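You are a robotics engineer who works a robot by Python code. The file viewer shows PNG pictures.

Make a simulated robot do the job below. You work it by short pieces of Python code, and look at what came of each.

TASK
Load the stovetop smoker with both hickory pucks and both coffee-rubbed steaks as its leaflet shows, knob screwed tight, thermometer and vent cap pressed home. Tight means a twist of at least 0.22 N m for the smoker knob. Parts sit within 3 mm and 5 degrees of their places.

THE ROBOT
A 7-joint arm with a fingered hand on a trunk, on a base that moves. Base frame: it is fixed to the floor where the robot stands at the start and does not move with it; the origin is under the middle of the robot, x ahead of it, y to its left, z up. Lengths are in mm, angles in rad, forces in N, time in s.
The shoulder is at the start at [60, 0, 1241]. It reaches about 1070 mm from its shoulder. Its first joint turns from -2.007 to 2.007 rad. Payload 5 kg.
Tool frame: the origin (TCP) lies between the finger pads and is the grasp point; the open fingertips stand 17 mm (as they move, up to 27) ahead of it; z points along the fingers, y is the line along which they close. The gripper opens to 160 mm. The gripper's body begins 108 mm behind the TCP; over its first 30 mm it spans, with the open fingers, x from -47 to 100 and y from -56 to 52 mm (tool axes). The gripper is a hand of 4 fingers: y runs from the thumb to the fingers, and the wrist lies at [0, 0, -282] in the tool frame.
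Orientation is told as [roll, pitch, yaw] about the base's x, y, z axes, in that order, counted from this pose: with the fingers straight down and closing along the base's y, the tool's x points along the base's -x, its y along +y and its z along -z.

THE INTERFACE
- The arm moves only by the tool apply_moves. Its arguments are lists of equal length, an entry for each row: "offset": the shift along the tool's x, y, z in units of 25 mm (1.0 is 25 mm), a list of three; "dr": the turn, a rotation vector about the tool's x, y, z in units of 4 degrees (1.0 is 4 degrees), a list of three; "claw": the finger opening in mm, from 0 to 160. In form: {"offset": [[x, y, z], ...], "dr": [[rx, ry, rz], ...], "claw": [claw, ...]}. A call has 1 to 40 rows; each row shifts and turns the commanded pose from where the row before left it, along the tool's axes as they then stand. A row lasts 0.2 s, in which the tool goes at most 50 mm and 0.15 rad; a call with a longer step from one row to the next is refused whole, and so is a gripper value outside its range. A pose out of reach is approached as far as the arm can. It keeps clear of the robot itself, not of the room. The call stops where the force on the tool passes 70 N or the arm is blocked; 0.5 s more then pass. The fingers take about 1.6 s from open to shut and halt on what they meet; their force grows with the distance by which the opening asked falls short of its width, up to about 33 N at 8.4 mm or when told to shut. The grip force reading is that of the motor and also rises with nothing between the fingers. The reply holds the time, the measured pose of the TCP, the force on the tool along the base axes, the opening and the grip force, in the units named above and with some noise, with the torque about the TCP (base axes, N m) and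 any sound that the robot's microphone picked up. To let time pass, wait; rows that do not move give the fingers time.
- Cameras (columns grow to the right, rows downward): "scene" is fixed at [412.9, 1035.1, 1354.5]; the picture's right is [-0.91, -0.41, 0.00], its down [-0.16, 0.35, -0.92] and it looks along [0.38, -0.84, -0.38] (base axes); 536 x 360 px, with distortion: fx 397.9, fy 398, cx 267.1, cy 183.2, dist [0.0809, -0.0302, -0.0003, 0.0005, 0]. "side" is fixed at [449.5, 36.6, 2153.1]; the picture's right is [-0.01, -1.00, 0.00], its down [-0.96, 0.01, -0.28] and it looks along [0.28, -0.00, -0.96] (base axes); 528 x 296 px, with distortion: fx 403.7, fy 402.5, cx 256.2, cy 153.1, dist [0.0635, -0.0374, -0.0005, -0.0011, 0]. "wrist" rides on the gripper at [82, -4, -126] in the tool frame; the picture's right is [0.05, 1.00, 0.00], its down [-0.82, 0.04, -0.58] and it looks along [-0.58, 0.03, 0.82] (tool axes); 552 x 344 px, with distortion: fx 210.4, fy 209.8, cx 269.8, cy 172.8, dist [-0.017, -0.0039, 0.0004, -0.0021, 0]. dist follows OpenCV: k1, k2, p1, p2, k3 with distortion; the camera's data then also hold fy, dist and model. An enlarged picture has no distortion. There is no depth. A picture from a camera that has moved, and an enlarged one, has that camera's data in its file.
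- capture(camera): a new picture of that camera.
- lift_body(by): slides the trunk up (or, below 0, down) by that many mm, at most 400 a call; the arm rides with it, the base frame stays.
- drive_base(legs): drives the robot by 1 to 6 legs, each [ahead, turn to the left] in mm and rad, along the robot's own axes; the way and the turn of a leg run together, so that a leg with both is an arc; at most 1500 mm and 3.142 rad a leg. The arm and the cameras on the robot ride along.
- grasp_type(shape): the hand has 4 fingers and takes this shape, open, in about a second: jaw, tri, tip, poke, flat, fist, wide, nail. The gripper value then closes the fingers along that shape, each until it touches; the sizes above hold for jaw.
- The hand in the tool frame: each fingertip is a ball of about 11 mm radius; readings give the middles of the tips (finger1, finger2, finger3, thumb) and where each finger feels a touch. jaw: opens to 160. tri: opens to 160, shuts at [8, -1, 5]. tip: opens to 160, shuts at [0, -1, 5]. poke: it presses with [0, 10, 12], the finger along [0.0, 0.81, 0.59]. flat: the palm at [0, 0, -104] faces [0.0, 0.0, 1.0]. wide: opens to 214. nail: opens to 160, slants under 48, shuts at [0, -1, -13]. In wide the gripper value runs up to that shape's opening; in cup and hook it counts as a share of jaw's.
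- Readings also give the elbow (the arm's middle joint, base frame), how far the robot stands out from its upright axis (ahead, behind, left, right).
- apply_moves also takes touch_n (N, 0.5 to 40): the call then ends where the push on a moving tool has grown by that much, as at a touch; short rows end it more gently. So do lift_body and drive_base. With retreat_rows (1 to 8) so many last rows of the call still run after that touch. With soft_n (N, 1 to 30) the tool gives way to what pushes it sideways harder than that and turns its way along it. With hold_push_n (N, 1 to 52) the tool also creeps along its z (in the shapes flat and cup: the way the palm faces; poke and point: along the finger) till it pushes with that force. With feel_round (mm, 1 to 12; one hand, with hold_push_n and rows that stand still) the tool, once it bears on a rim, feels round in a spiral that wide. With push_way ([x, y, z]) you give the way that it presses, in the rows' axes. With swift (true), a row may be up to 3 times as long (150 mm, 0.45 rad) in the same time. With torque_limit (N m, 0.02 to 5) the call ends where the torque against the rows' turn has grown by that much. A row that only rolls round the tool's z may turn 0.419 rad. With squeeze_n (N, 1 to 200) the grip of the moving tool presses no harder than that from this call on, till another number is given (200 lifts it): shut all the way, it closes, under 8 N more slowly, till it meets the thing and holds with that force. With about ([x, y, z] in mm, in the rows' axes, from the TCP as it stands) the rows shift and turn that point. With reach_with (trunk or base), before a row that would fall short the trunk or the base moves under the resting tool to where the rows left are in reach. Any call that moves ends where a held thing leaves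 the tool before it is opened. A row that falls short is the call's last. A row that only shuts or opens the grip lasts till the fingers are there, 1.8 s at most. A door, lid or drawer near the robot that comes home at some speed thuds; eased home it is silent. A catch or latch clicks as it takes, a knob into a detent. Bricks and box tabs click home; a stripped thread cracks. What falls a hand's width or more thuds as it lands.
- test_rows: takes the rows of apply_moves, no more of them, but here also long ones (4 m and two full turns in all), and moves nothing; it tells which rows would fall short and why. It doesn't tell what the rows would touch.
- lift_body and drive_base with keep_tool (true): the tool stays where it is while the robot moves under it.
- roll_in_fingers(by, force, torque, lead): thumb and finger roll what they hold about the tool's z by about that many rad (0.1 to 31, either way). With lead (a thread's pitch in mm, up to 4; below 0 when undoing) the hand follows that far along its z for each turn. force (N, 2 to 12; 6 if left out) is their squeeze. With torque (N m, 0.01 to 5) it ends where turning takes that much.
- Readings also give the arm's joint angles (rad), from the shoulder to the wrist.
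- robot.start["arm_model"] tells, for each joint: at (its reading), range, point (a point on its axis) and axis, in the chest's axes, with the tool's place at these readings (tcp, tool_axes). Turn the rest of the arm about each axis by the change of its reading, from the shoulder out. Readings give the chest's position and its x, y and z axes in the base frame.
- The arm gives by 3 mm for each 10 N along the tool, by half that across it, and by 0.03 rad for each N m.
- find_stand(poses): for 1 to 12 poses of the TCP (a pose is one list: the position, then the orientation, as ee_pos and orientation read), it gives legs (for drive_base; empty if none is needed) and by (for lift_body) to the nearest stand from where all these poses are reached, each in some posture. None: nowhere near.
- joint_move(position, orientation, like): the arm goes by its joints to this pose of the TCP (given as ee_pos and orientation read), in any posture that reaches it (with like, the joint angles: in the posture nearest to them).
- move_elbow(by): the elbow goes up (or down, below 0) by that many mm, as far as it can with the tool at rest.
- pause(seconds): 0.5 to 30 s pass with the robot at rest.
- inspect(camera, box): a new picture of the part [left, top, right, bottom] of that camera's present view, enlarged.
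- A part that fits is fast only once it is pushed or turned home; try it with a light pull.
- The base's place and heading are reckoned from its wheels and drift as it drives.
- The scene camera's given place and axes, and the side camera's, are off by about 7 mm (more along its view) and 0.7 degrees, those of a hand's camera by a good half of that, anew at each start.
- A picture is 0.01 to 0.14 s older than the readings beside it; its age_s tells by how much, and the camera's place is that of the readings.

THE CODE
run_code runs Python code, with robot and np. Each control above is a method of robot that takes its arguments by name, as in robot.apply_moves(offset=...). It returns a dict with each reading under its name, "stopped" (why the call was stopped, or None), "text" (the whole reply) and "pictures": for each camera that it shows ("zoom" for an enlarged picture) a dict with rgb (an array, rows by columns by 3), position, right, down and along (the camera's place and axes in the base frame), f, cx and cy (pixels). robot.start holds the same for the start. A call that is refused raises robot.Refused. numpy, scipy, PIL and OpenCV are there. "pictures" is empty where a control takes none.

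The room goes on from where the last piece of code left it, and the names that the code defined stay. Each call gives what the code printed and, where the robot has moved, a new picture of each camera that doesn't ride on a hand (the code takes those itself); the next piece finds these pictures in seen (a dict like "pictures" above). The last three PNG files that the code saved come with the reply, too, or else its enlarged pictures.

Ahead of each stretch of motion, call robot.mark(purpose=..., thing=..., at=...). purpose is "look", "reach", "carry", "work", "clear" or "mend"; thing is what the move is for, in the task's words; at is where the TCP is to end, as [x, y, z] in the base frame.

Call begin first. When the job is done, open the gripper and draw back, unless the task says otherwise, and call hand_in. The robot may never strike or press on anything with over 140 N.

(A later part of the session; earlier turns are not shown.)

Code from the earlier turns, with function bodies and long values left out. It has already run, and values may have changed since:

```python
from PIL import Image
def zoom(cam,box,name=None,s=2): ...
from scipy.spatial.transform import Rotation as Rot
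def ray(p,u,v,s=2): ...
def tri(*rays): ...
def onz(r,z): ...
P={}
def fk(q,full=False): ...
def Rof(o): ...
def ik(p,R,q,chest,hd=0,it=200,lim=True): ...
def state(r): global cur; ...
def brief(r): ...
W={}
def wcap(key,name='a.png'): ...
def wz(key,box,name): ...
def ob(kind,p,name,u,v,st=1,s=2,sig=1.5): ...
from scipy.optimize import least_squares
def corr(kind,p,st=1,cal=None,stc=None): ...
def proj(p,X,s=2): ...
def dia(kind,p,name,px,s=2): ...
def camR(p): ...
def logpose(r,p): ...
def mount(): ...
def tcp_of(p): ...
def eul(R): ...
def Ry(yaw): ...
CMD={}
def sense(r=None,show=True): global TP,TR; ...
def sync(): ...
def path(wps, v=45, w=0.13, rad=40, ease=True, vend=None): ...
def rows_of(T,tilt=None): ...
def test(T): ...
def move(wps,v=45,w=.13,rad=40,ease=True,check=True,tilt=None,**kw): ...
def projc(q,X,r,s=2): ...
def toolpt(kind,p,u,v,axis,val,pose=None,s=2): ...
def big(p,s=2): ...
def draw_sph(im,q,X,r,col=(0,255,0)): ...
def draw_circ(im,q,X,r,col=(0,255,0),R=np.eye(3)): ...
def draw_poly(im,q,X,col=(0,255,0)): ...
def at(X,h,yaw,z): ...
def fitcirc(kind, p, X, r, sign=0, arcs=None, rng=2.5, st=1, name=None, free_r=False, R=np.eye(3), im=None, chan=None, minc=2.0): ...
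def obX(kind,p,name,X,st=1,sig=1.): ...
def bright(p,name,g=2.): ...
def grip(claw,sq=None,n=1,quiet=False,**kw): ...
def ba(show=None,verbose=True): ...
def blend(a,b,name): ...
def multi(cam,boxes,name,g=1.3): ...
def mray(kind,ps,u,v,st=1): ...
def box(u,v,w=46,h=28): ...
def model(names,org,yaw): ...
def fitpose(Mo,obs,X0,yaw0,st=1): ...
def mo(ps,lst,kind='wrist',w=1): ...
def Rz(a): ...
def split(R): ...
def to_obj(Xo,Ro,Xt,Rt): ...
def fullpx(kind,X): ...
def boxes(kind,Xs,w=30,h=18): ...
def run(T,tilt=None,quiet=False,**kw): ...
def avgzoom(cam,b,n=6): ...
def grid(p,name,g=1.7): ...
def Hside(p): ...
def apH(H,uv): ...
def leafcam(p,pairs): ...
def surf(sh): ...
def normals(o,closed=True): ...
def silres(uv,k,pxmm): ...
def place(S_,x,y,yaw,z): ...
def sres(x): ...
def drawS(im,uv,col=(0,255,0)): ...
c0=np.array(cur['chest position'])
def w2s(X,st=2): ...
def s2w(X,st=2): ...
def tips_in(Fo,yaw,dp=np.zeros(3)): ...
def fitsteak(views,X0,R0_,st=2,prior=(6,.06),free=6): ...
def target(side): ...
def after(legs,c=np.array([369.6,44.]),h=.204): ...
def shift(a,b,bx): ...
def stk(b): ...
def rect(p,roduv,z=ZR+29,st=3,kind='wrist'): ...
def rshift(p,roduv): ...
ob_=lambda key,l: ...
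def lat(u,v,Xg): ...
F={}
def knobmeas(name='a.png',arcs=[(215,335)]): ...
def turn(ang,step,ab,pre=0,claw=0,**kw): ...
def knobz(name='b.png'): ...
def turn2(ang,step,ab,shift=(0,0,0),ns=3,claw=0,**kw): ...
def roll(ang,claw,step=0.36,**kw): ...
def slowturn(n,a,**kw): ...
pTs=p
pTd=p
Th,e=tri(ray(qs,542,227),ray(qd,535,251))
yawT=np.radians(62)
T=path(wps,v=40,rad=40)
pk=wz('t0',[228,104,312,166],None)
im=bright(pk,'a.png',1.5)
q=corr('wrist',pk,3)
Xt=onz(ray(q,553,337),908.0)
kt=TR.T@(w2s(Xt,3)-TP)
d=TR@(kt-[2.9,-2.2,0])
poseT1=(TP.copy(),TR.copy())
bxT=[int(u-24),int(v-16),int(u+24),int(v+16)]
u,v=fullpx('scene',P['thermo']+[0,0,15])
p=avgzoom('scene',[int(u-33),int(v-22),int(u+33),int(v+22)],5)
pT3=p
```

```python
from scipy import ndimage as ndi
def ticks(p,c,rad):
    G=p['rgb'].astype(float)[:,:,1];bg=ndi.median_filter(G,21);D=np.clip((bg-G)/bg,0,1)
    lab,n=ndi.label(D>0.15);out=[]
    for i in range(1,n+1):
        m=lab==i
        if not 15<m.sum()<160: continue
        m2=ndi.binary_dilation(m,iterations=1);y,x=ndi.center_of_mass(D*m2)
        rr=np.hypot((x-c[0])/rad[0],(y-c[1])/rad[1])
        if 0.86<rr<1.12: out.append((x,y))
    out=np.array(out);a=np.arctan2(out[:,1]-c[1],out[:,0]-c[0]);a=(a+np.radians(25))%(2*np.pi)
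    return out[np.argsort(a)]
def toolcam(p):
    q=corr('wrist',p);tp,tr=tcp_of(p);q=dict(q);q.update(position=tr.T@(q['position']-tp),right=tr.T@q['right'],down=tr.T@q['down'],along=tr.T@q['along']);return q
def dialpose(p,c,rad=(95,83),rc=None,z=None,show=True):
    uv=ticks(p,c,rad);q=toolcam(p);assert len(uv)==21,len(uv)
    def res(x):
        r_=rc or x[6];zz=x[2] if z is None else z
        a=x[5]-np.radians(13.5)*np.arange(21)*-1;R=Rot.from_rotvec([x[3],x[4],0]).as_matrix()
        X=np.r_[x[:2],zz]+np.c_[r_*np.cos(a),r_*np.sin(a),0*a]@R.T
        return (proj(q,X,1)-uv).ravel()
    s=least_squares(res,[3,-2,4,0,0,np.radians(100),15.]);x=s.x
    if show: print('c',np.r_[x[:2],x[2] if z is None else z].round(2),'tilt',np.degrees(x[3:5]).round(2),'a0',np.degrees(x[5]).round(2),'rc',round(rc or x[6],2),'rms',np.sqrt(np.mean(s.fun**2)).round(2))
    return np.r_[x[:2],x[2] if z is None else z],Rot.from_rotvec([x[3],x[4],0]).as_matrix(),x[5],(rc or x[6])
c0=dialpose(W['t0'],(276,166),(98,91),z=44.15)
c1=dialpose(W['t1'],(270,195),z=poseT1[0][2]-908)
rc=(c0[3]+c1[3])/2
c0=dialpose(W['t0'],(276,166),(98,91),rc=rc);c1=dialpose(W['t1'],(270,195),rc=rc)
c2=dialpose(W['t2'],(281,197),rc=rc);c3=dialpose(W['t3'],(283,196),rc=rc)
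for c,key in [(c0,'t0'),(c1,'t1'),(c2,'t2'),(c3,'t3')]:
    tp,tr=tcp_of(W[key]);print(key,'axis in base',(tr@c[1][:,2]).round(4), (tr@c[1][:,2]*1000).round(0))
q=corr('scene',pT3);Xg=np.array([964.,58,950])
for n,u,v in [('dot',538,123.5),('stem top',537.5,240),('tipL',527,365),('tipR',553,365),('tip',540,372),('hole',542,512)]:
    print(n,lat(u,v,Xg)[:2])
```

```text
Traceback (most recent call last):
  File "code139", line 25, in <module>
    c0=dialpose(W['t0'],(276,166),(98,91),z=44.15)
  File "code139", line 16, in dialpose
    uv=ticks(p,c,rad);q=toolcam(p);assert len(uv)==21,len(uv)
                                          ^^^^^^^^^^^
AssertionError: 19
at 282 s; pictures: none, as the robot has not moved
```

```python
def dialpose(p,c,rad=(95,83),rc=None,z=None,show=True):
    uv=ticks(p,c,rad);q=toolcam(p);assert len(uv)==19,len(uv)
    def res(x):
        r_=rc or x[6];zz=x[2] if z is None else z
        a=x[5]+np.radians(15)*np.arange(19);R=Rot.from_rotvec([x[3],x[4],0]).as_matrix()
        X=np.r_[x[:2],zz]+np.c_[r_*np.cos(a),r_*np.sin(a),0*a]@R.T
        return (proj(q,X,1)-uv).ravel()
    s=least_squares(res,[3,-2,4,0,0,np.radians(100),15.]);x=s.x
    if show: print('c',np.r_[x[:2],x[2] if z is None else z].round(2),'tilt',np.degrees(x[3:5]).round(2),'a0',np.degrees(x[5]).round(2),'rc',round(rc or x[6],2),'rms',np.sqrt(np.mean(s.fun**2)).round(2))
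    return np.r_[x[:2],x[2] if z is None else z],Rot.from_rotvec([x[3],x[4],0]).as_matrix(),x[5],(rc or x[6])
c0=dialpose(W['t0'],(276,166),(98,91),z=44.15)
c1=dialpose(W['t1'],(270,195),z=poseT1[0][2]-908)
rc=(c0[3]+c1[3])/2
c0=dialpose(W['t0'],(276,166),(98,91),rc=rc);c1=dialpose(W['t1'],(270,195),rc=rc)
c2=dialpose(W['t2'],(281,197),rc=rc);c3=dialpose(W['t3'],(283,196),rc=rc)
for c,key in [(c0,'t0'),(c1,'t1'),(c2,'t2'),(c3,'t3')]:
    tp,tr=tcp_of(W[key]);print(key,'axis in base', (tr@c[1][:,2]*1000).round(0))
q=corr('scene',pT3);Xg=np.array([964.,58,950])
for n,u,v in [('dot',538,123.5),('stem top',537.5,240),('tipL',527,365),('tipR',553,365),('tip',540,372),('hole',542,512)]:
    print(n,lat(u,v,Xg))
```

```text
c [ 3.32 -1.01 44.15] tilt [-0.31  0.03] a0 100.93 rc 15.34 rms 0.13
c [ 4.14 -2.22  4.24] tilt [-0.43 -0.01] a0 100.91 rc 15.29 rms 0.12
c [ 3.44 -1.02 43.88] tilt [-0.31  0.03] a0 100.93 rc 15.31 rms 0.13
c [ 4.02 -2.21  4.44] tilt [-0.43 -0.01] a0 100.91 rc 15.31 rms 0.12
c [ 3.93 -0.32  3.93] tilt [ 0.22 -0.64] a0 100.53 rc 15.31 rms 0.12
c [ 4.08 -0.07  3.88] tilt [ 0.19 -0.6 ] a0 100.61 rc 15.31 rms 0.12
t0 axis in base [   -2.     1. -1000.]
t1 axis in base [   -1.     2. -1000.]
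t2 axis in base [   16.     5. -1000.]
t3 axis in base [   12.     6. -1000.]
dot (np.float64(0.9056561678035159), np.float64(968.5124438167951), array([-0.87, -0.49,  0.  ]))
stem top (np.float64(0.2536199490664057), np.float64(948.2352629780713), array([-0.87, -0.49,  0.  ]))
tipL (np.float64(-2.3015048196274837), np.float64(926.7717692416461), array([-0.87, -0.5 ,  0.  ]))
tipR (np.float64(2.513845494217866), np.float64(926.6651142341534), array([-0.87, -0.49,  0.  ]))
tip (np.float64(0.07146502945764582), np.float64(925.5208941928236), array([-0.87, -0.49,  0.  ]))
hole (np.float64(-0.24686714149358877), np.float64(901.810197653369), array([-0.87, -0.5 ,  0.  ]))
at 282 s; pictures: none, as the robot has not moved
```

```python
sense(show=False)
cT,RT=c3[0],c3[1];LT=48.5
tipT=cT+RT[:,2]*LT;print('tip in tool',tipT)
tiltT=-Rot.from_matrix(RT).as_rotvec()+np.array([0.003,0.002,0])
Rg=Ry(yawT)@Rot.from_rotvec(-Rot.from_matrix(RT).as_rotvec()).as_matrix()
p=np.array([689.4,84.1,966.3+19])-Rg@tipT+[-0.5,0,0];print(p)
wps=[(CMD['p']+[-20,2,75],None,0),(p+[25,0,16],None,0),(p,None,0)]
T=path(wps,v=38,rad=50);print(len(T))
r=run(T,tilt=tiltT)
wcap('w31','b.png')
wz('t4',[222,112,318,190],None);pk=wz('t5',[222,96,318,190],'a.png')
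u,v=fullpx('scene',F['brass']+[0,0,22]);bxP=[int(u-24),int(v-16),int(u+24),int(v+16)];p=avgzoom('scene',bxP,5);bright(p,'c.png',1.3);pT5=p
```

```text
tip in tool [ 3.57 -0.23 52.37]
[ 690.79   87.76 1037.63]
11
t 284.8 pos [692.4, 86.9, 1037.7] ori [-0.002, 0.009, 1.085] F [-0.7, -0.5, -0.4] T [-0.03, 0.03, 0.02] w 37.6 ff 14.2 stop None
 q [-1.236, 0.981, -1.606, 2.409, 0.733, 1.37, 2.349] tips [[30.5, 103.5, 1.3], [0.0, 28.6, 6.2], [-30.5, 94.1, 4.9], [0.9, -30.3, 4.1]] chest [291.7, 27.2, 1242.7]
  {'touch': [None, [1.0, 20.1, 6.0], None, [1.8, -20.6, 3.1]], "joints allow a turn about the tool's z of": [1.396, -6.283]}
cam-tcp [ 690.6   86.5 1037.3] [  -1.    8. 1087.] minus cmd [-0.2 -1.2 -0.3] [ 3. -4.  5.]
at 285 s; pictures: scene, side, b.png, a.png, c.png
```

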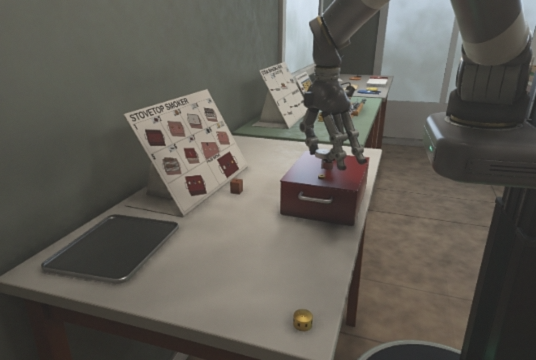

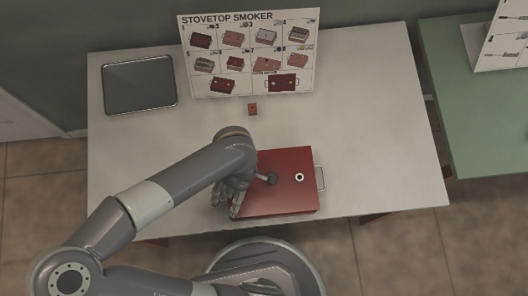

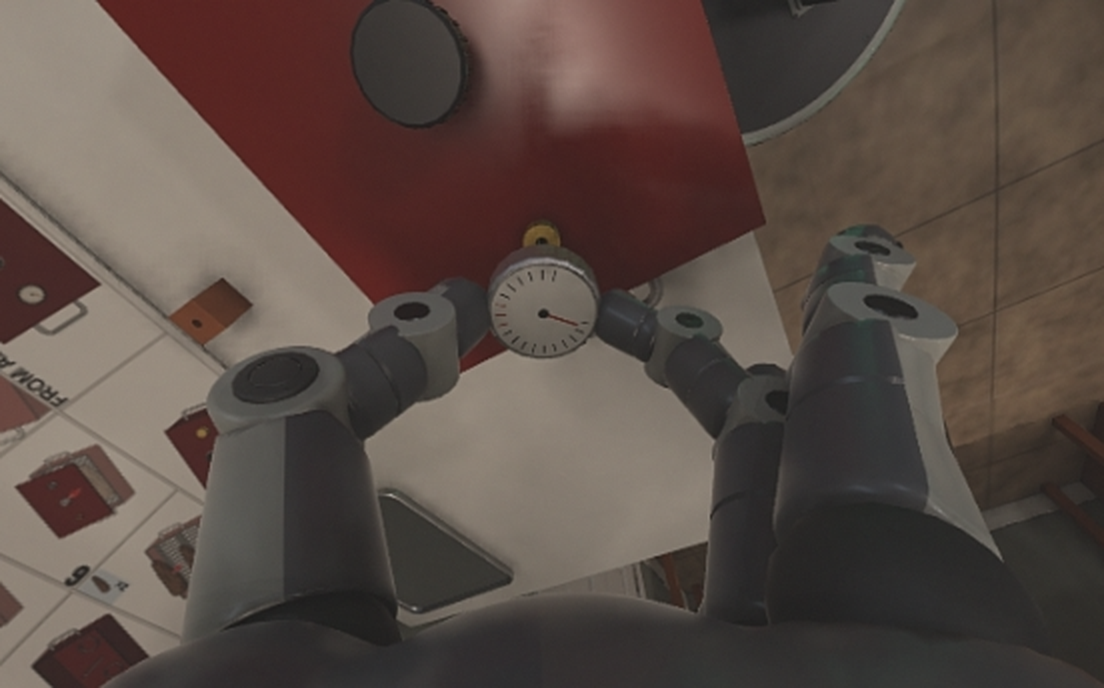

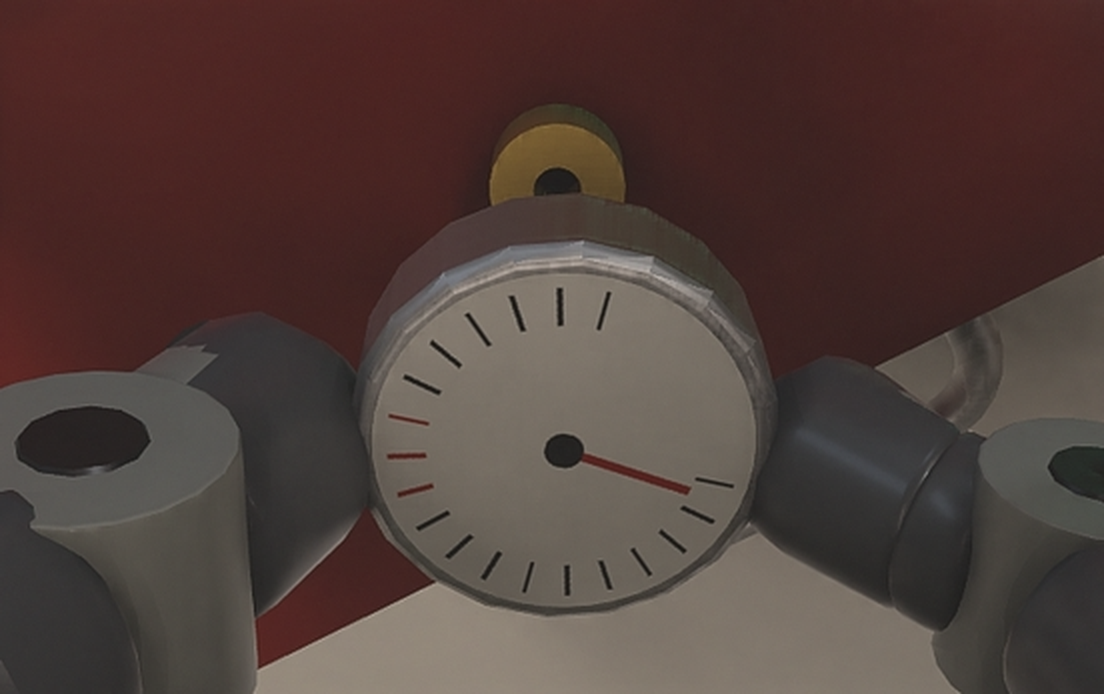

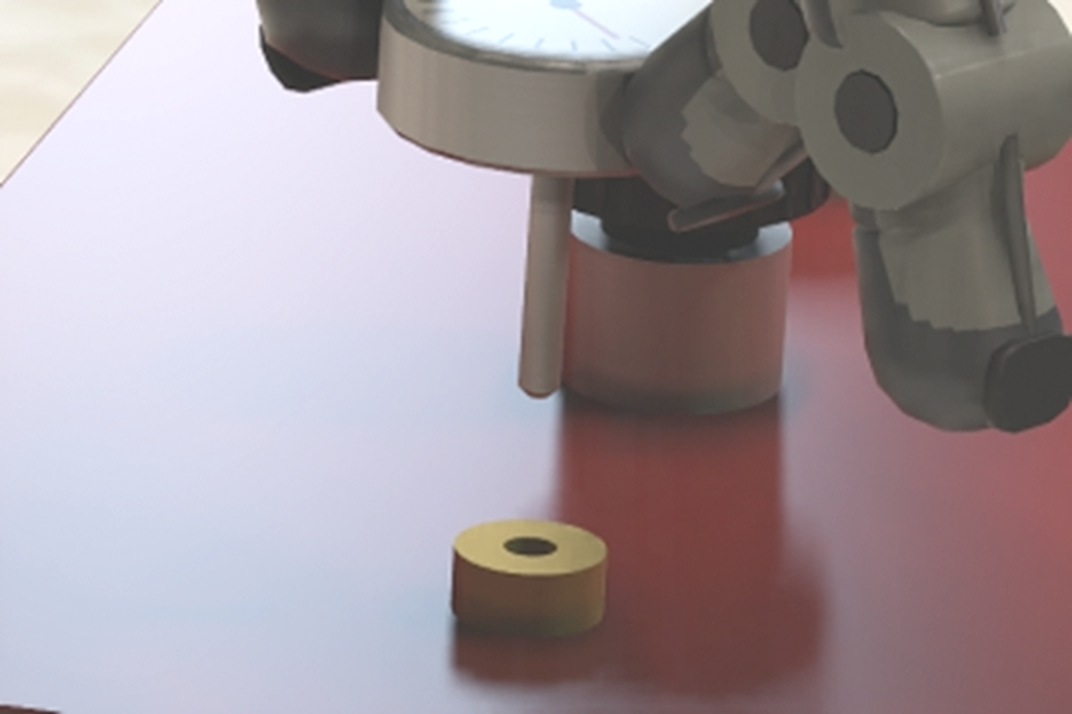

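```python
c4=dialpose(W['t4'],(283,196),rc=rc);cT,RT=c4[0],c4[1];tipT=cT+RT[:,2]*LT
tp,tr=tcp_of(pk)
im=bright(pk,'a.png',1.6)
Xb,rb=fitcirc('wrist',pk,F['brass']+[-2,0,0],9.05,sign=-1,arcs=[(175,365)],rng=2.5,st=3,im=im,chan=[0,1,0]);im.save('a.png')
tipW=tp+tr@tipT
print('axis',(tr@RT[:,2]*1000).round(0),'tip-hole',tipW-w2s(Xb,3))
q=corr('scene',pT5)
def onvert(u,v,Xg):
    o,d=ray(q,u,v,2);h=np.r_[d[:2],0]/np.linalg.norm(d[:2]);Y=o+d*((Xg-o)@h)/(d@h);n=np.cross(h,[0,0,1]);return round((Y-Xg)@n,2),round(Y[2],2),n.round(2)
for n,u,v in [('dot',565,3),('stem top',552,185),('tipL',518.5,385),('tipR',560.5,387),('tip',539,394),('hole',530.5,546)]:
    print(n,onvert(u,v,F['brass']))
```

```text
c [ 4.13 -0.04  3.85] tilt [ 0.27 -0.67] a0 100.64 rc 15.31 rms 0.12
fit [687.21  82.65 966.28] r 9.05 n 64 mad 0.0
axis [    7.     1. -1000.] tip-hole [ 0.24  0.78 18.71]
dot (np.float64(0.17), np.float64(1033.98), array([-0.96, -0.28,  0.  ]))
stem top (np.float64(-0.04), np.float64(1011.71), array([-0.96, -0.29,  0.  ]))
tipL (np.float64(-2.51), np.float64(986.67), array([-0.96, -0.29,  0.  ]))
tipR (np.float64(2.4), np.float64(986.71), array([-0.96, -0.28,  0.  ]))
tip (np.float64(-0.06), np.float64(985.68), array([-0.96, -0.29,  0.  ]))
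hole (np.float64(0.04), np.float64(966.45), array([-0.96, -0.29,  0.  ]))
at 285 s; pictures: a.png
```

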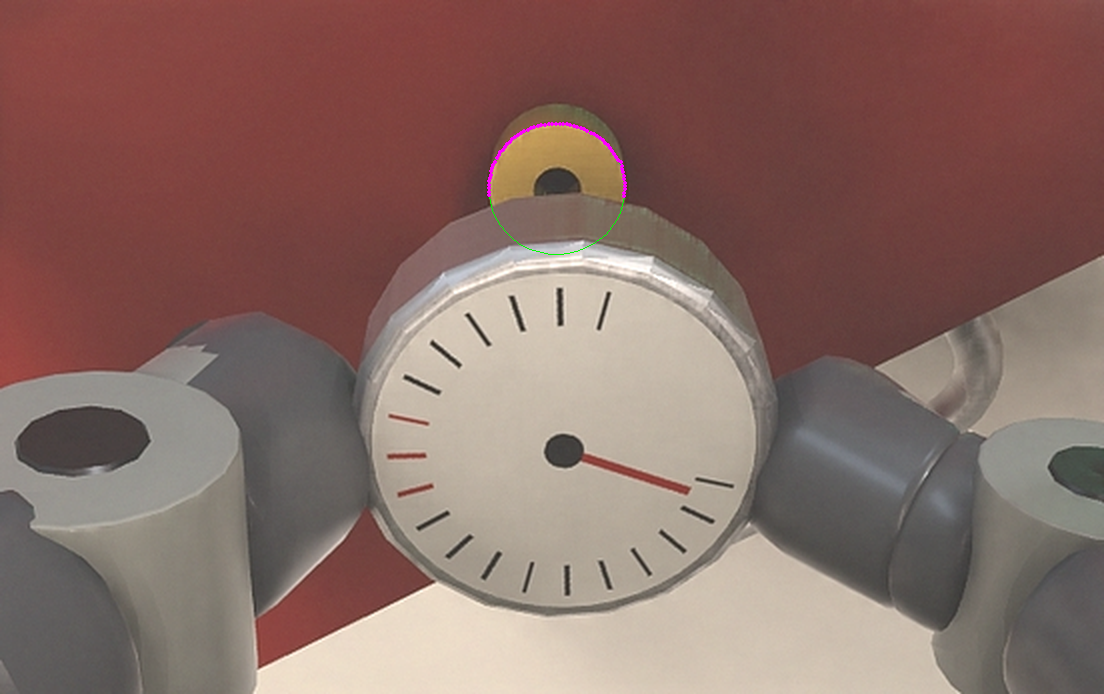

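```python
p=CMD['p']+[-0.05,-0.45,-8];zT0=TP[2]
r=move([(p,None,0),(p+[0,0,-48],None,0)],v=4,rad=2,touch_n=3)
print('went',zT0-TP[2])
wz('t6',[222,112,318,190],'a.png');c6=dialpose(W['t6'],(283,196),rc=rc)
p=avgzoom('scene',bxP,4);bright(p,'c.png',1.3);pT6=p
```

```text
t 288.7 pos [691.9, 85.7, 984.3] ori [0.0, 0.009, 1.085] F [1.1, 0.0, -1.5] T [0.02, 0.01, 0.0] w 37.6 ff 14.1 stop stopped in row 17: the force on the tool changed by as much as was asked; the commanded pose now lies on the row's line, as far along as the tool got
 q [-1.159, 1.051, -1.452, 2.429, 0.918, 1.306, 2.293] tips [[30.5, 103.5, 1.3], [0.0, 28.6, 6.2], [-30.5, 94.1, 4.9], [0.9, -30.3, 4.1]] chest [291.6, 27.2, 1242.7]
  {'touch': [None, [1.5, 19.9, 6.2], None, [2.0, -20.8, 4.2]], "joints allow a turn about the tool's z of": [1.222, -6.283], 'heard': 'snap', 'stopped in row 17': "the force on the tool changed by as much as was asked; the commanded pose now lies on the row's line, as far along as the tool got"}
cam-tcp [690.7  87.3 984.1] [   0.   10. 1086.] minus cmd [ 0.  -0.1  2.4] [ 2. -1.  4.]
went 53.23867763835608
c [ 4.18 -0.1   3.87] tilt [-0.07 -0.66] a0 100.67 rc 15.31 rms 0.12
at 289 s; pictures: scene, side, a.png, c.png
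```

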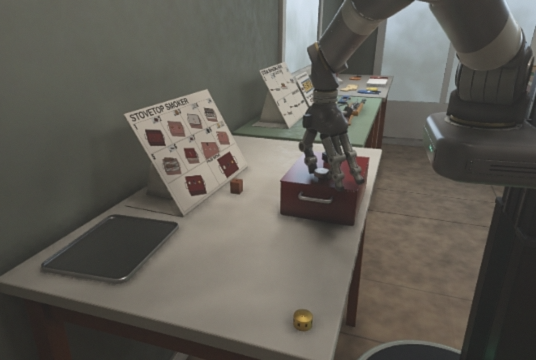

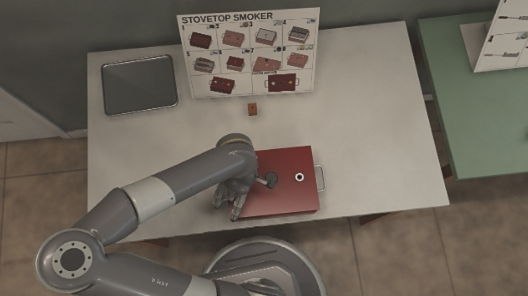

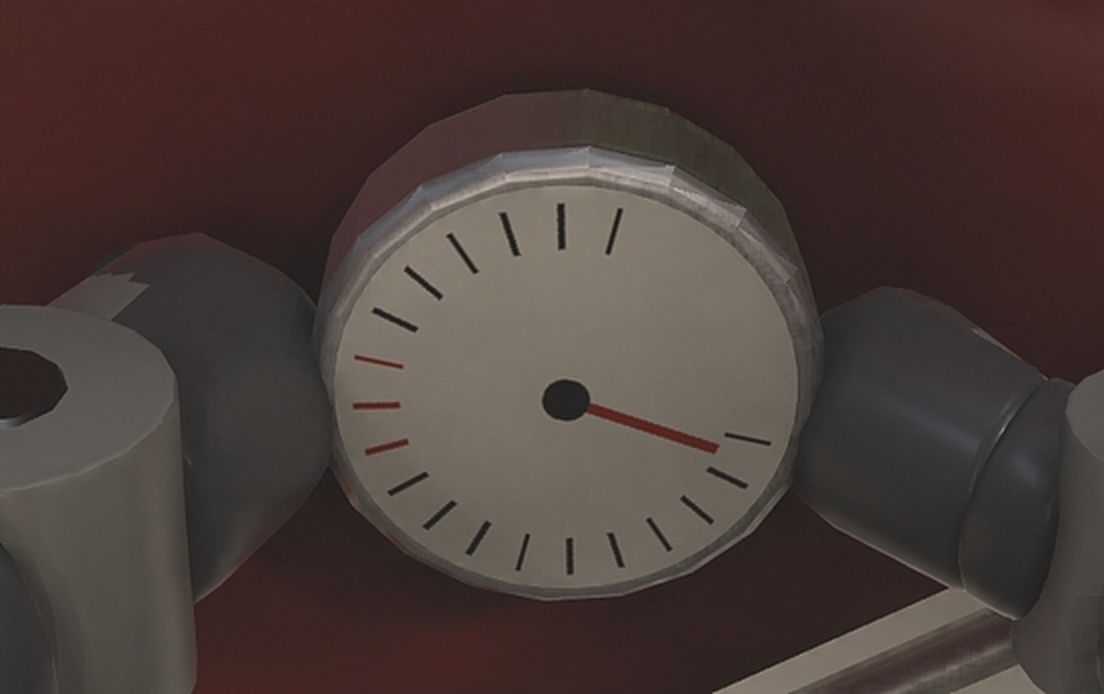

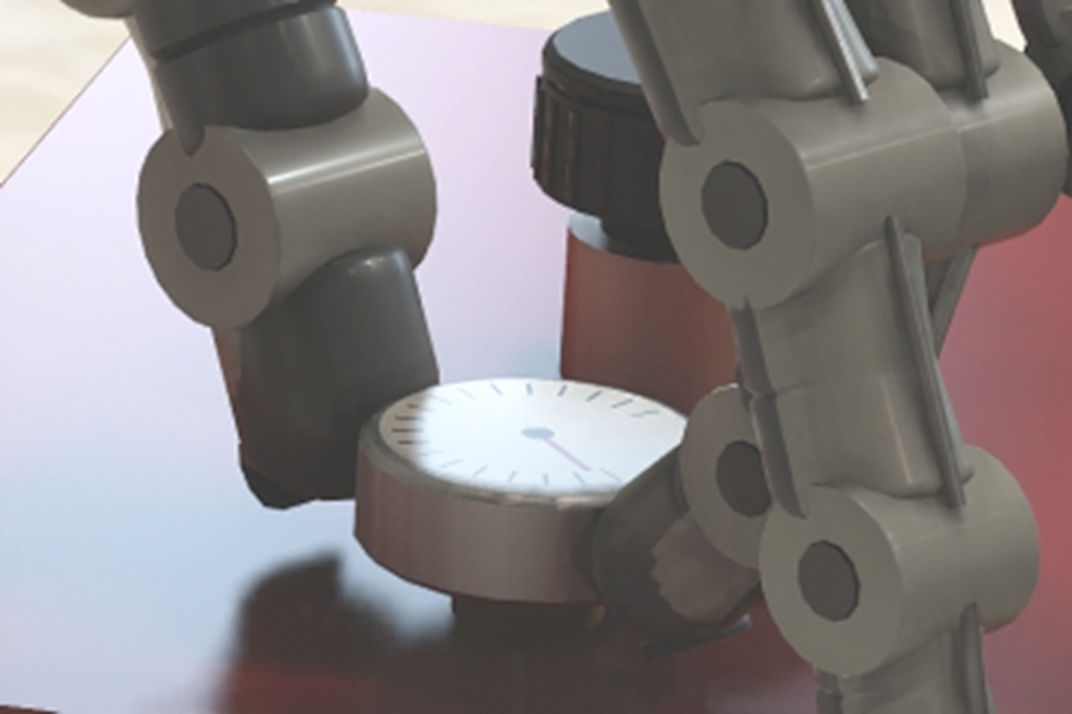

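```python
q=corr('scene',pT6);print(onvert(537,432,F['brass']))
robot.mark(purpose='work',thing='thermometer',at=[691,87,982])
zc=CMD['p'][2]
r=state(robot.apply_moves(offset=[[0,0,0]]*6,dr=[[0,0,0]]*6,claw=[0]*6,hold_push_n=10,squeeze_n=18));brief(r);sense(r)
p=avgzoom('scene',bxP,4);bright(p,'c.png',1.3);pT7=p
blend(pT6,pT7,'b.png')
wz('t7',[222,112,318,190],None);c7=dialpose(W['t7'],(283,196),rc=rc)
```

```text
(np.float64(-0.02), np.float64(980.9), array([-0.96, -0.29,  0.  ]))
t 290.0 pos [691.8, 85.6, 983.4] ori [-0.002, 0.009, 1.085] F [-1.1, 0.9, 8.9] T [-0.01, 0.0, -0.01] w 37.7 ff 18.0 stop None
 q [-1.157, 1.054, -1.449, 2.428, 0.923, 1.304, 2.292] tips [[30.5, 103.5, 1.3], [-0.2, 27.8, 5.4], [-30.5, 94.1, 4.9], [-0.4, -29.8, 2.9]] chest [290.4, 28.1, 1242.2]
  {'mean force': [-0.55, 0.23, 8.6], 'touch': [None, [1.4, 20.2, 5.1], None, [2.4, -21.3, 3.0]], "joints allow a turn about the tool's z of": [1.222, -6.283]}
cam-tcp [690.5  86.  983.5] [  -1.    9. 1086.] minus cmd [-0.2 -1.4 -0.6] [ 2. -3.  4.]
c [4.32 0.11 2.88] tilt [-0.28 -0.57] a0 100.66 rc 15.31 rms 0.12
at 290 s; pictures: scene, side, c.png, b.png
```

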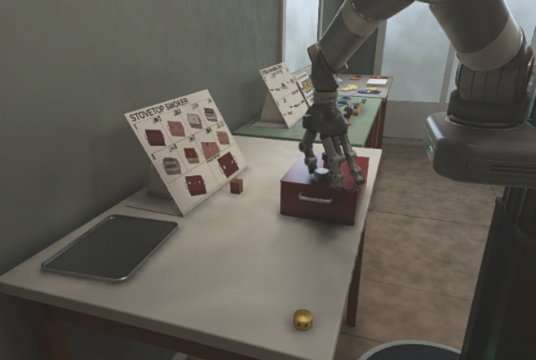

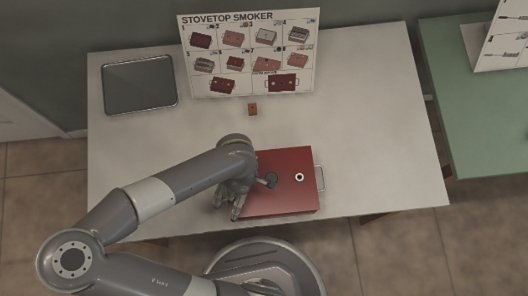

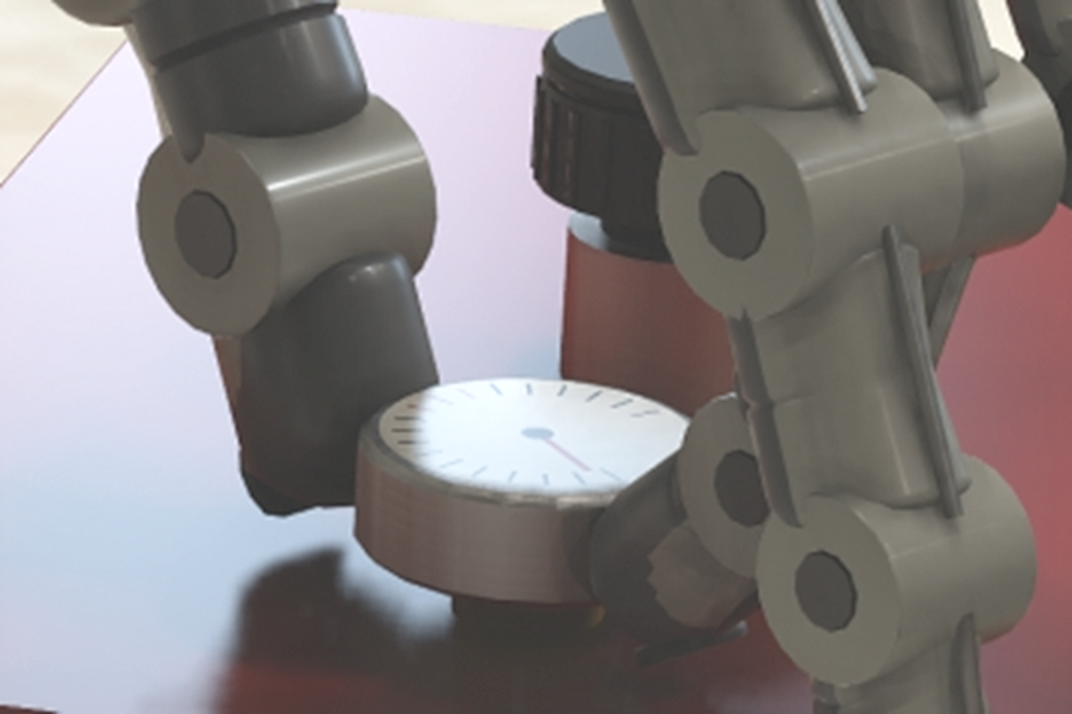

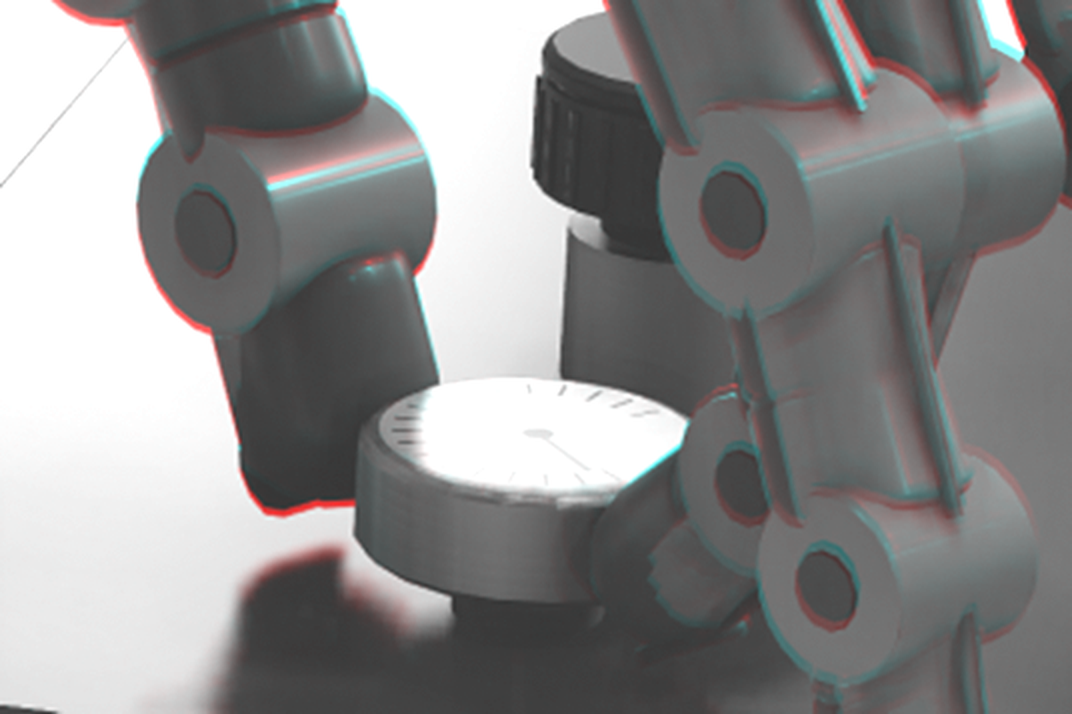

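```python
q=corr('scene',pT7);h=np.array([-0.29,0.96,0])
print('head bottom',onvert(520,599.5,F['brass']+20.4*h))
def zrows(dzs,still=2,claw=0,**kw):
    rows=[(TR.T@np.array([0,0,d])/25).tolist() for d in dzs]+[[0,0,0]]*still;n=len(rows)
    r=state(robot.apply_moves(offset=rows,dr=[[0,0,0]]*n,claw=[claw]*n,**kw));brief(r);sense(r,show=False);print('cam-tcp',TP.round(1));return r
r=zrows([1.8,1.5,1.0],still=3)
p=avgzoom('scene',bxP,4);pT8=p;blend(pT7,pT8,'b.png')
```

```text
head bottom (np.float64(-0.88), np.float64(967.6), array([-0.96, -0.29,  0.  ]))
t 291.3 pos [691.5, 87.0, 984.3] ori [0.0, 0.009, 1.085] F [-0.9, -0.5, -2.3] T [0.01, 0.02, 0.02] w 37.6 ff 17.9 stop None
 q [-1.159, 1.052, -1.452, 2.429, 0.918, 1.306, 2.293] tips [[30.0, 103.6, 1.8], [-0.5, 26.5, 5.8], [-30.5, 94.1, 4.9], [-0.6, -31.1, 5.1]] chest [291.2, 28.2, 1242.7]
  {'mean force': [-0.43, -0.48, -2.29], 'touch': [None, [1.0, 19.2, 4.4], None, [2.3, -21.4, 4.3]], "joints allow a turn about the tool's z of": [1.222, -6.283]}
cam-tcp [692.   86.7 984.7]
at 291 s; pictures: scene, side, b.png
```

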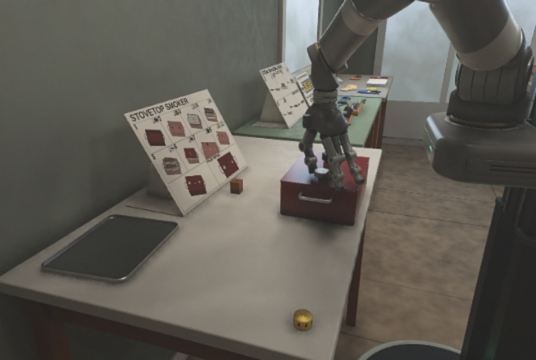

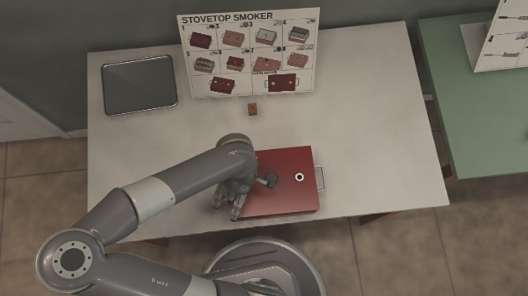

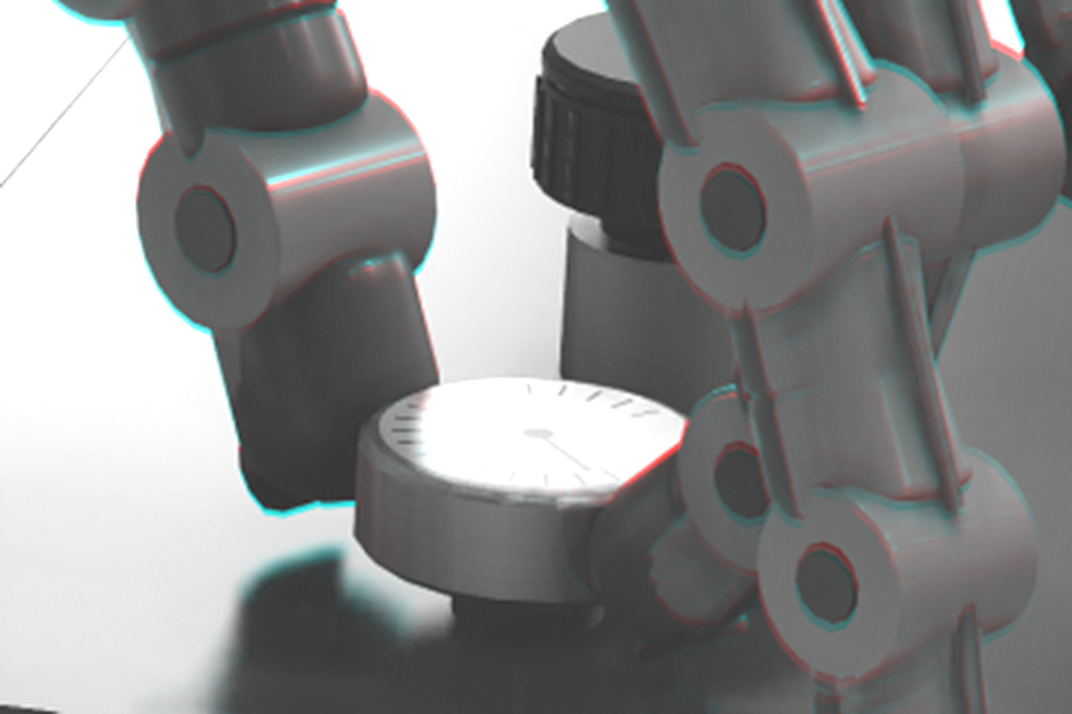

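```python
q=corr('scene',pT3);print('block top',onvert(542,512,Th),'dot',onvert(538,123.5,Th))
q=corr('scene',pTs);print('dial on block',onvert(542,227,Th));h2=np.array([-0.49,0.87,0]);print('head bottom on block',onvert(541,378,Th+20.4*h2))
q=corr('scene',pT5);print('held: dot',onvert(565,3,F['brass']),'bottom',onvert(552,174,F['brass']+20.4*h))
im=bright(pT8,'a.png',2.2);q=corr('scene',pT8)
for z,r_,c in [(966.3,20.4,(0,255,0)),(966.3,9.05,(255,255,0)),(957.4,9.05,(255,255,0))]: draw_circ(im,q,np.r_[F['brass'][:2],z],r_,c)
im.crop((300,330,760,680)).resize((1104,840),Image.LANCZOS).save('a.png')
```

```text
block top (np.float64(0.1), np.float64(893.62), array([-0.87, -0.5 ,  0.  ])) dot (np.float64(1.25), np.float64(970.38), array([-0.87, -0.49,  0.  ]))
dial on block (np.float64(0.06), np.float64(907.93), array([-0.87, -0.5 ,  0.  ]))
head bottom on block (np.float64(-0.51), np.float64(894.15), array([-0.87, -0.5 ,  0.  ]))
held: dot (np.float64(0.17), np.float64(1033.98), array([-0.96, -0.28,  0.  ])) bottom (np.float64(-0.2), np.float64(1020.0), array([-0.96, -0.29,  0.  ]))
at 291 s; pictures: a.png
```

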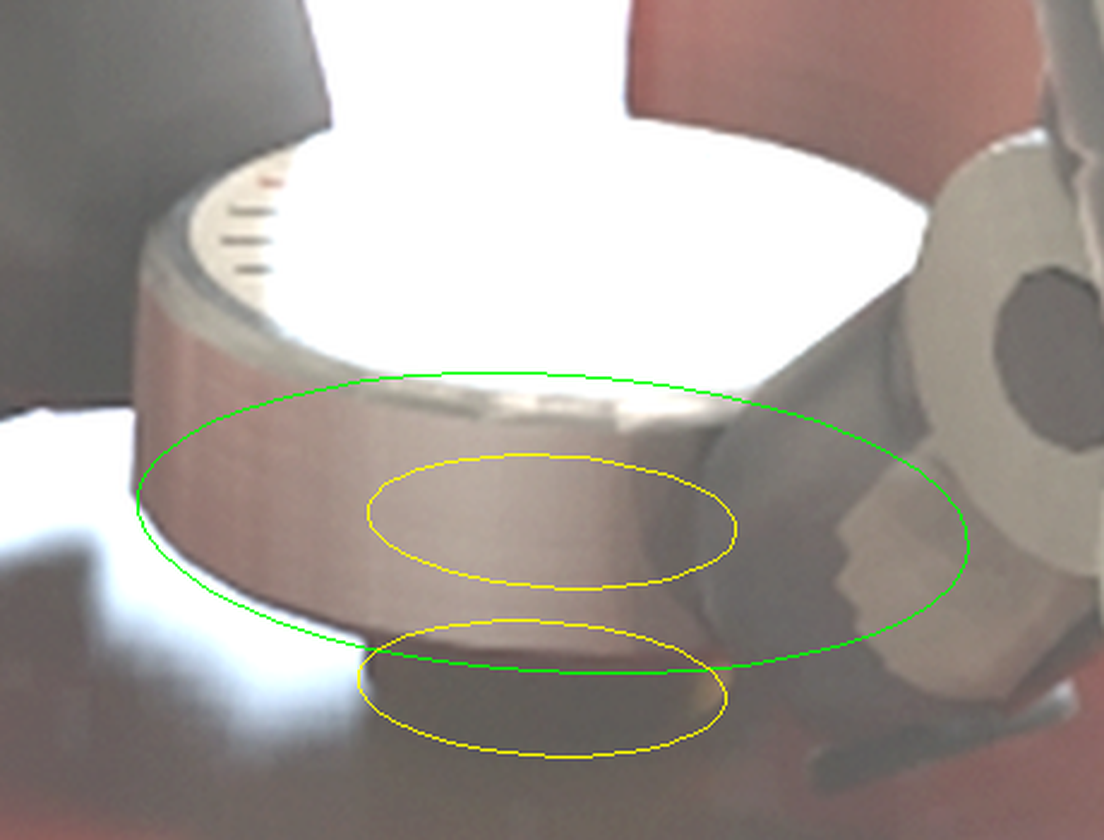

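```python
robot.mark(purpose='clear',thing='thermometer',at=[691,87,1030])
r=grip(52,n=1);assert r['grip_width']>44
u,v=fullpx('scene',P['cap']-[0,0,10]);p=avgzoom('scene',[int(u-24),int(v-16),int(u+24),int(v+16)],5);bright(p,'a.png',1.4);pCs=p
ps=multi('side',[[283,48,317,67],[205,76,239,95]],'b.png',1.4)
ps2=multi('scene',[[212,150,242,170],[182,175,212,195]],'c.png',1.3)
```

```text
t 292.8 pos [691.1, 86.5, 984.4] ori [-0.002, 0.009, 1.085] F [0.1, 0.3, -1.1] T [0.02, 0.02, 0.01] w 52.2 ff 0.0 stop None
 q [-1.161, 1.051, -1.454, 2.429, 0.916, 1.306, 2.293] tips [[29.8, 122.6, -13.3], [0.2, 35.7, 6.3], [-30.6, 122.7, -13.5], [0.0, -38.7, 3.4]] chest [291.1, 28.3, 1242.7]
  {'mean force': [0.0, -0.14, -0.42], "joints allow a turn about the tool's z of": [1.222, -6.283]}
cam-tcp [691.3  86.5 984.8] [  -1.   10. 1087.] minus cmd [ 0.6 -0.8  0.8] [ 2. -3.  5.]
at 293 s; pictures: scene, side, a.png, b.png, c.png
```

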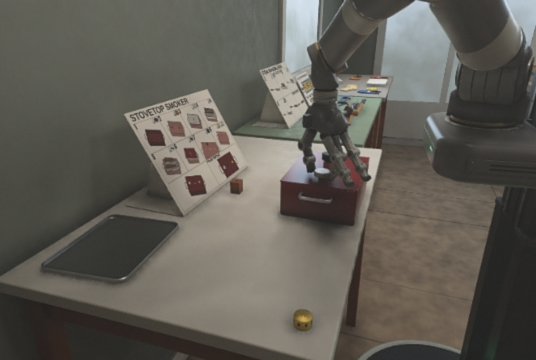

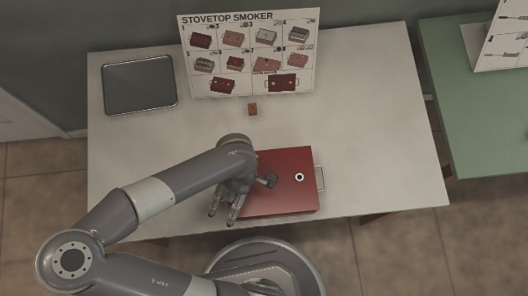

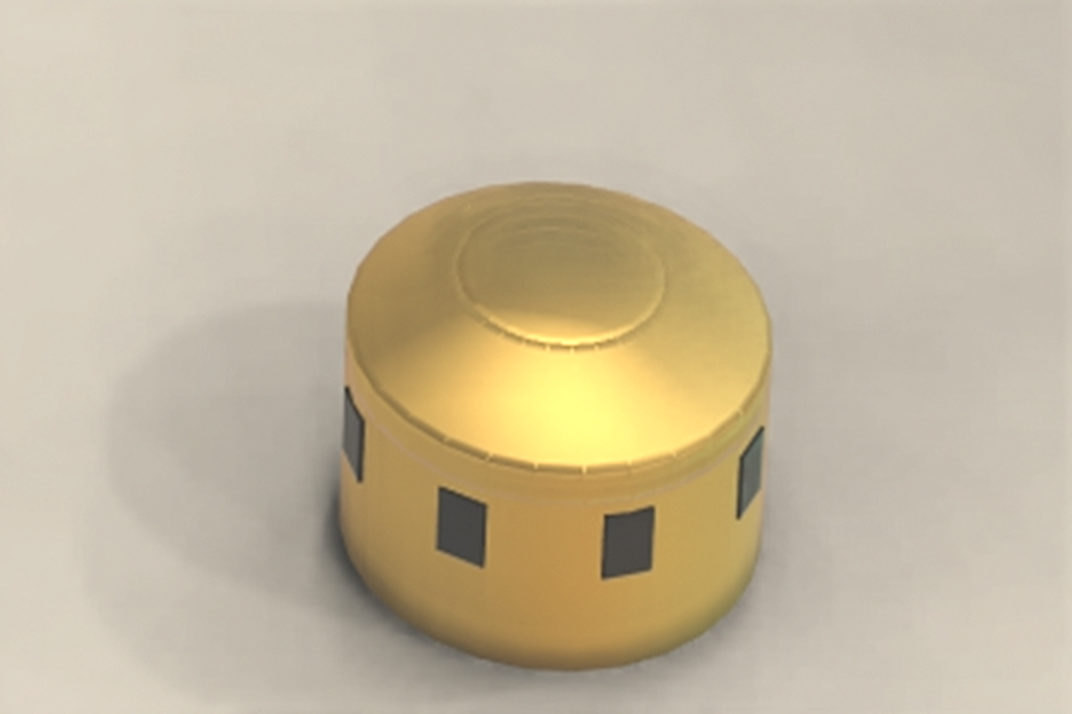

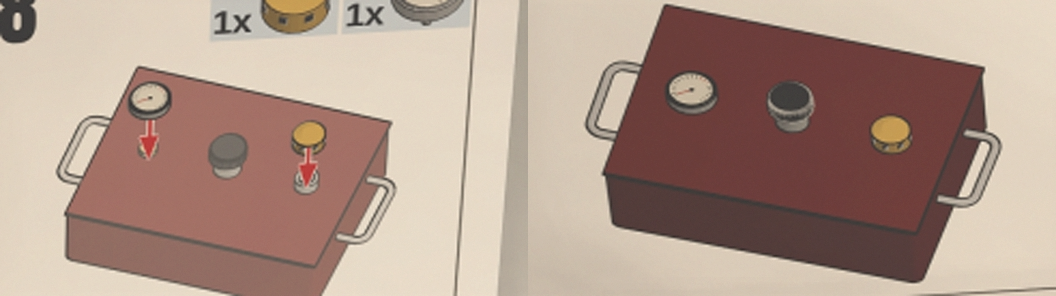

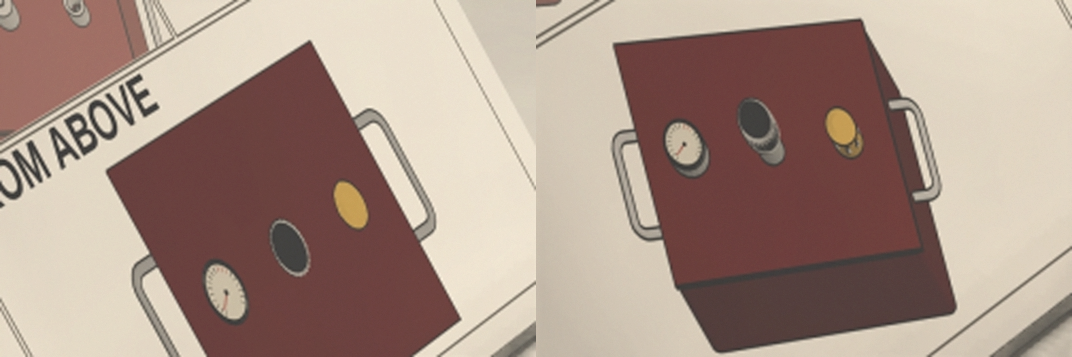

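```python
q=corr('scene',pCs);o=q['position']
C0=P['cap'].copy()
Xc,rcap=fitcirc('scene',pCs,np.r_[C0[:2],856.7],17,sign=0,arcs=[(20,150)],rng=3,free_r=True,chan=[1,0,-1])
hC=np.r_[(o-Xc)[:2],0];hC/=np.linalg.norm(hC)
print('top',onvert(561,272,Xc),'shoulder near',onvert(561,471,Xc+rcap*hC),'L',onvert(346,330,Xc),'R',onvert(772,345,Xc),'bottom near',onvert(555,668,Xc+rcap*hC))
def oncyl(u,v,C,r):
    o,d=ray(q,u,v,2);a=d[:2]@d[:2];b=2*d[:2]@(o-C)[:2];c=(o-C)[:2]@(o-C)[:2]-r*r;t=(-b-np.sqrt(b*b-4*a*c))/2/a;Y=o+d*t
    return round(np.degrees(np.arctan2(*(Y-C)[1::-1])),1),round(Y[2],1)
for u,v in [(461.5,527),(628,542),(751,473),(353,434)]: print(oncyl(u,v,Xc,rcap+.2))
im=bright(pCs,'a.png',1.4)
for z,r_ in [(856.7,rcap),(875.7,rcap),(880.2,8.5)]: draw_circ(im,q,np.r_[Xc[:2],z],r_)
im.save('a.png')
```

```text
fit [581.29 510.53 856.7 ] r 16.39 n 39 mad 0.0
top (np.float64(-0.03), np.float64(880.79), array([-0.95, -0.32,  0.  ])) shoulder near (np.float64(0.71), np.float64(875.89), array([-0.95, -0.31,  0.  ])) L (np.float64(-16.39), np.float64(873.88), array([-0.94, -0.34,  0.  ])) R (np.float64(16.43), np.float64(875.86), array([-0.96, -0.29,  0.  ])) bottom near (np.float64(0.99), np.float64(856.89), array([-0.95, -0.31,  0.  ]))
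(np.float64(84.9), np.float64(868.7))
(np.float64(129.7), np.float64(868.8))
(np.float64(175.0), np.float64(868.6))
(np.float64(40.5), np.float64(868.8))
at 293 s; pictures: a.png
```

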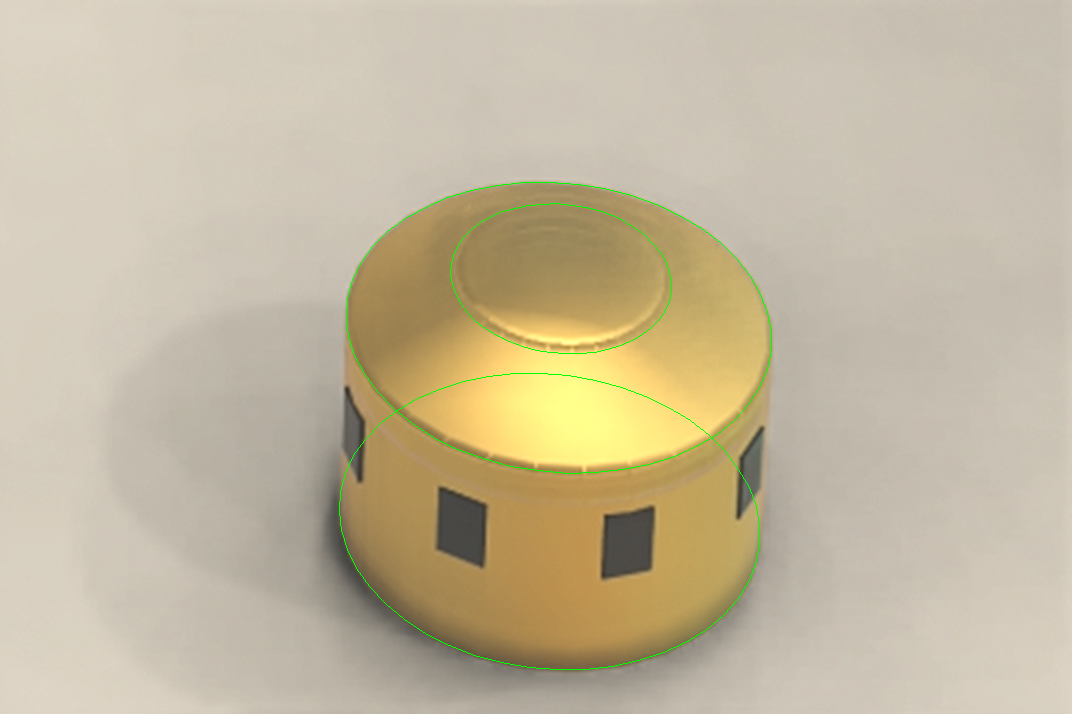

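```python
Xcap=Xc.copy();sense(show=False)
CMD['p']=np.array([690.7,87.35,985.0]);CMD['claw']=52
yawC=np.radians(186.3)
pC=at(Xcap+[0,-1,0],[3.0,-1.5,0],yawC,925)
wps=[(CMD['p']+[0,0,55],None,52),(np.array([660,290,1045.]),np.radians(125),54),(np.r_[pC[:2]+[5,-15],990],np.radians(180),56),(pC,yawC,56)]
T=path(wps,v=45,w=.145,rad=50);print(len(T));test(T)
```

```text
19
19 rows every row is in reach
fingertips at the last pose, as now bent (base frame): [[622.0, 390.0, 937.0], [583.0, 472.0, 918.0], [562.0, 382.0, 937.0], [574.0, 545.0, 919.0]]
at 293 s; pictures: scene, side
```

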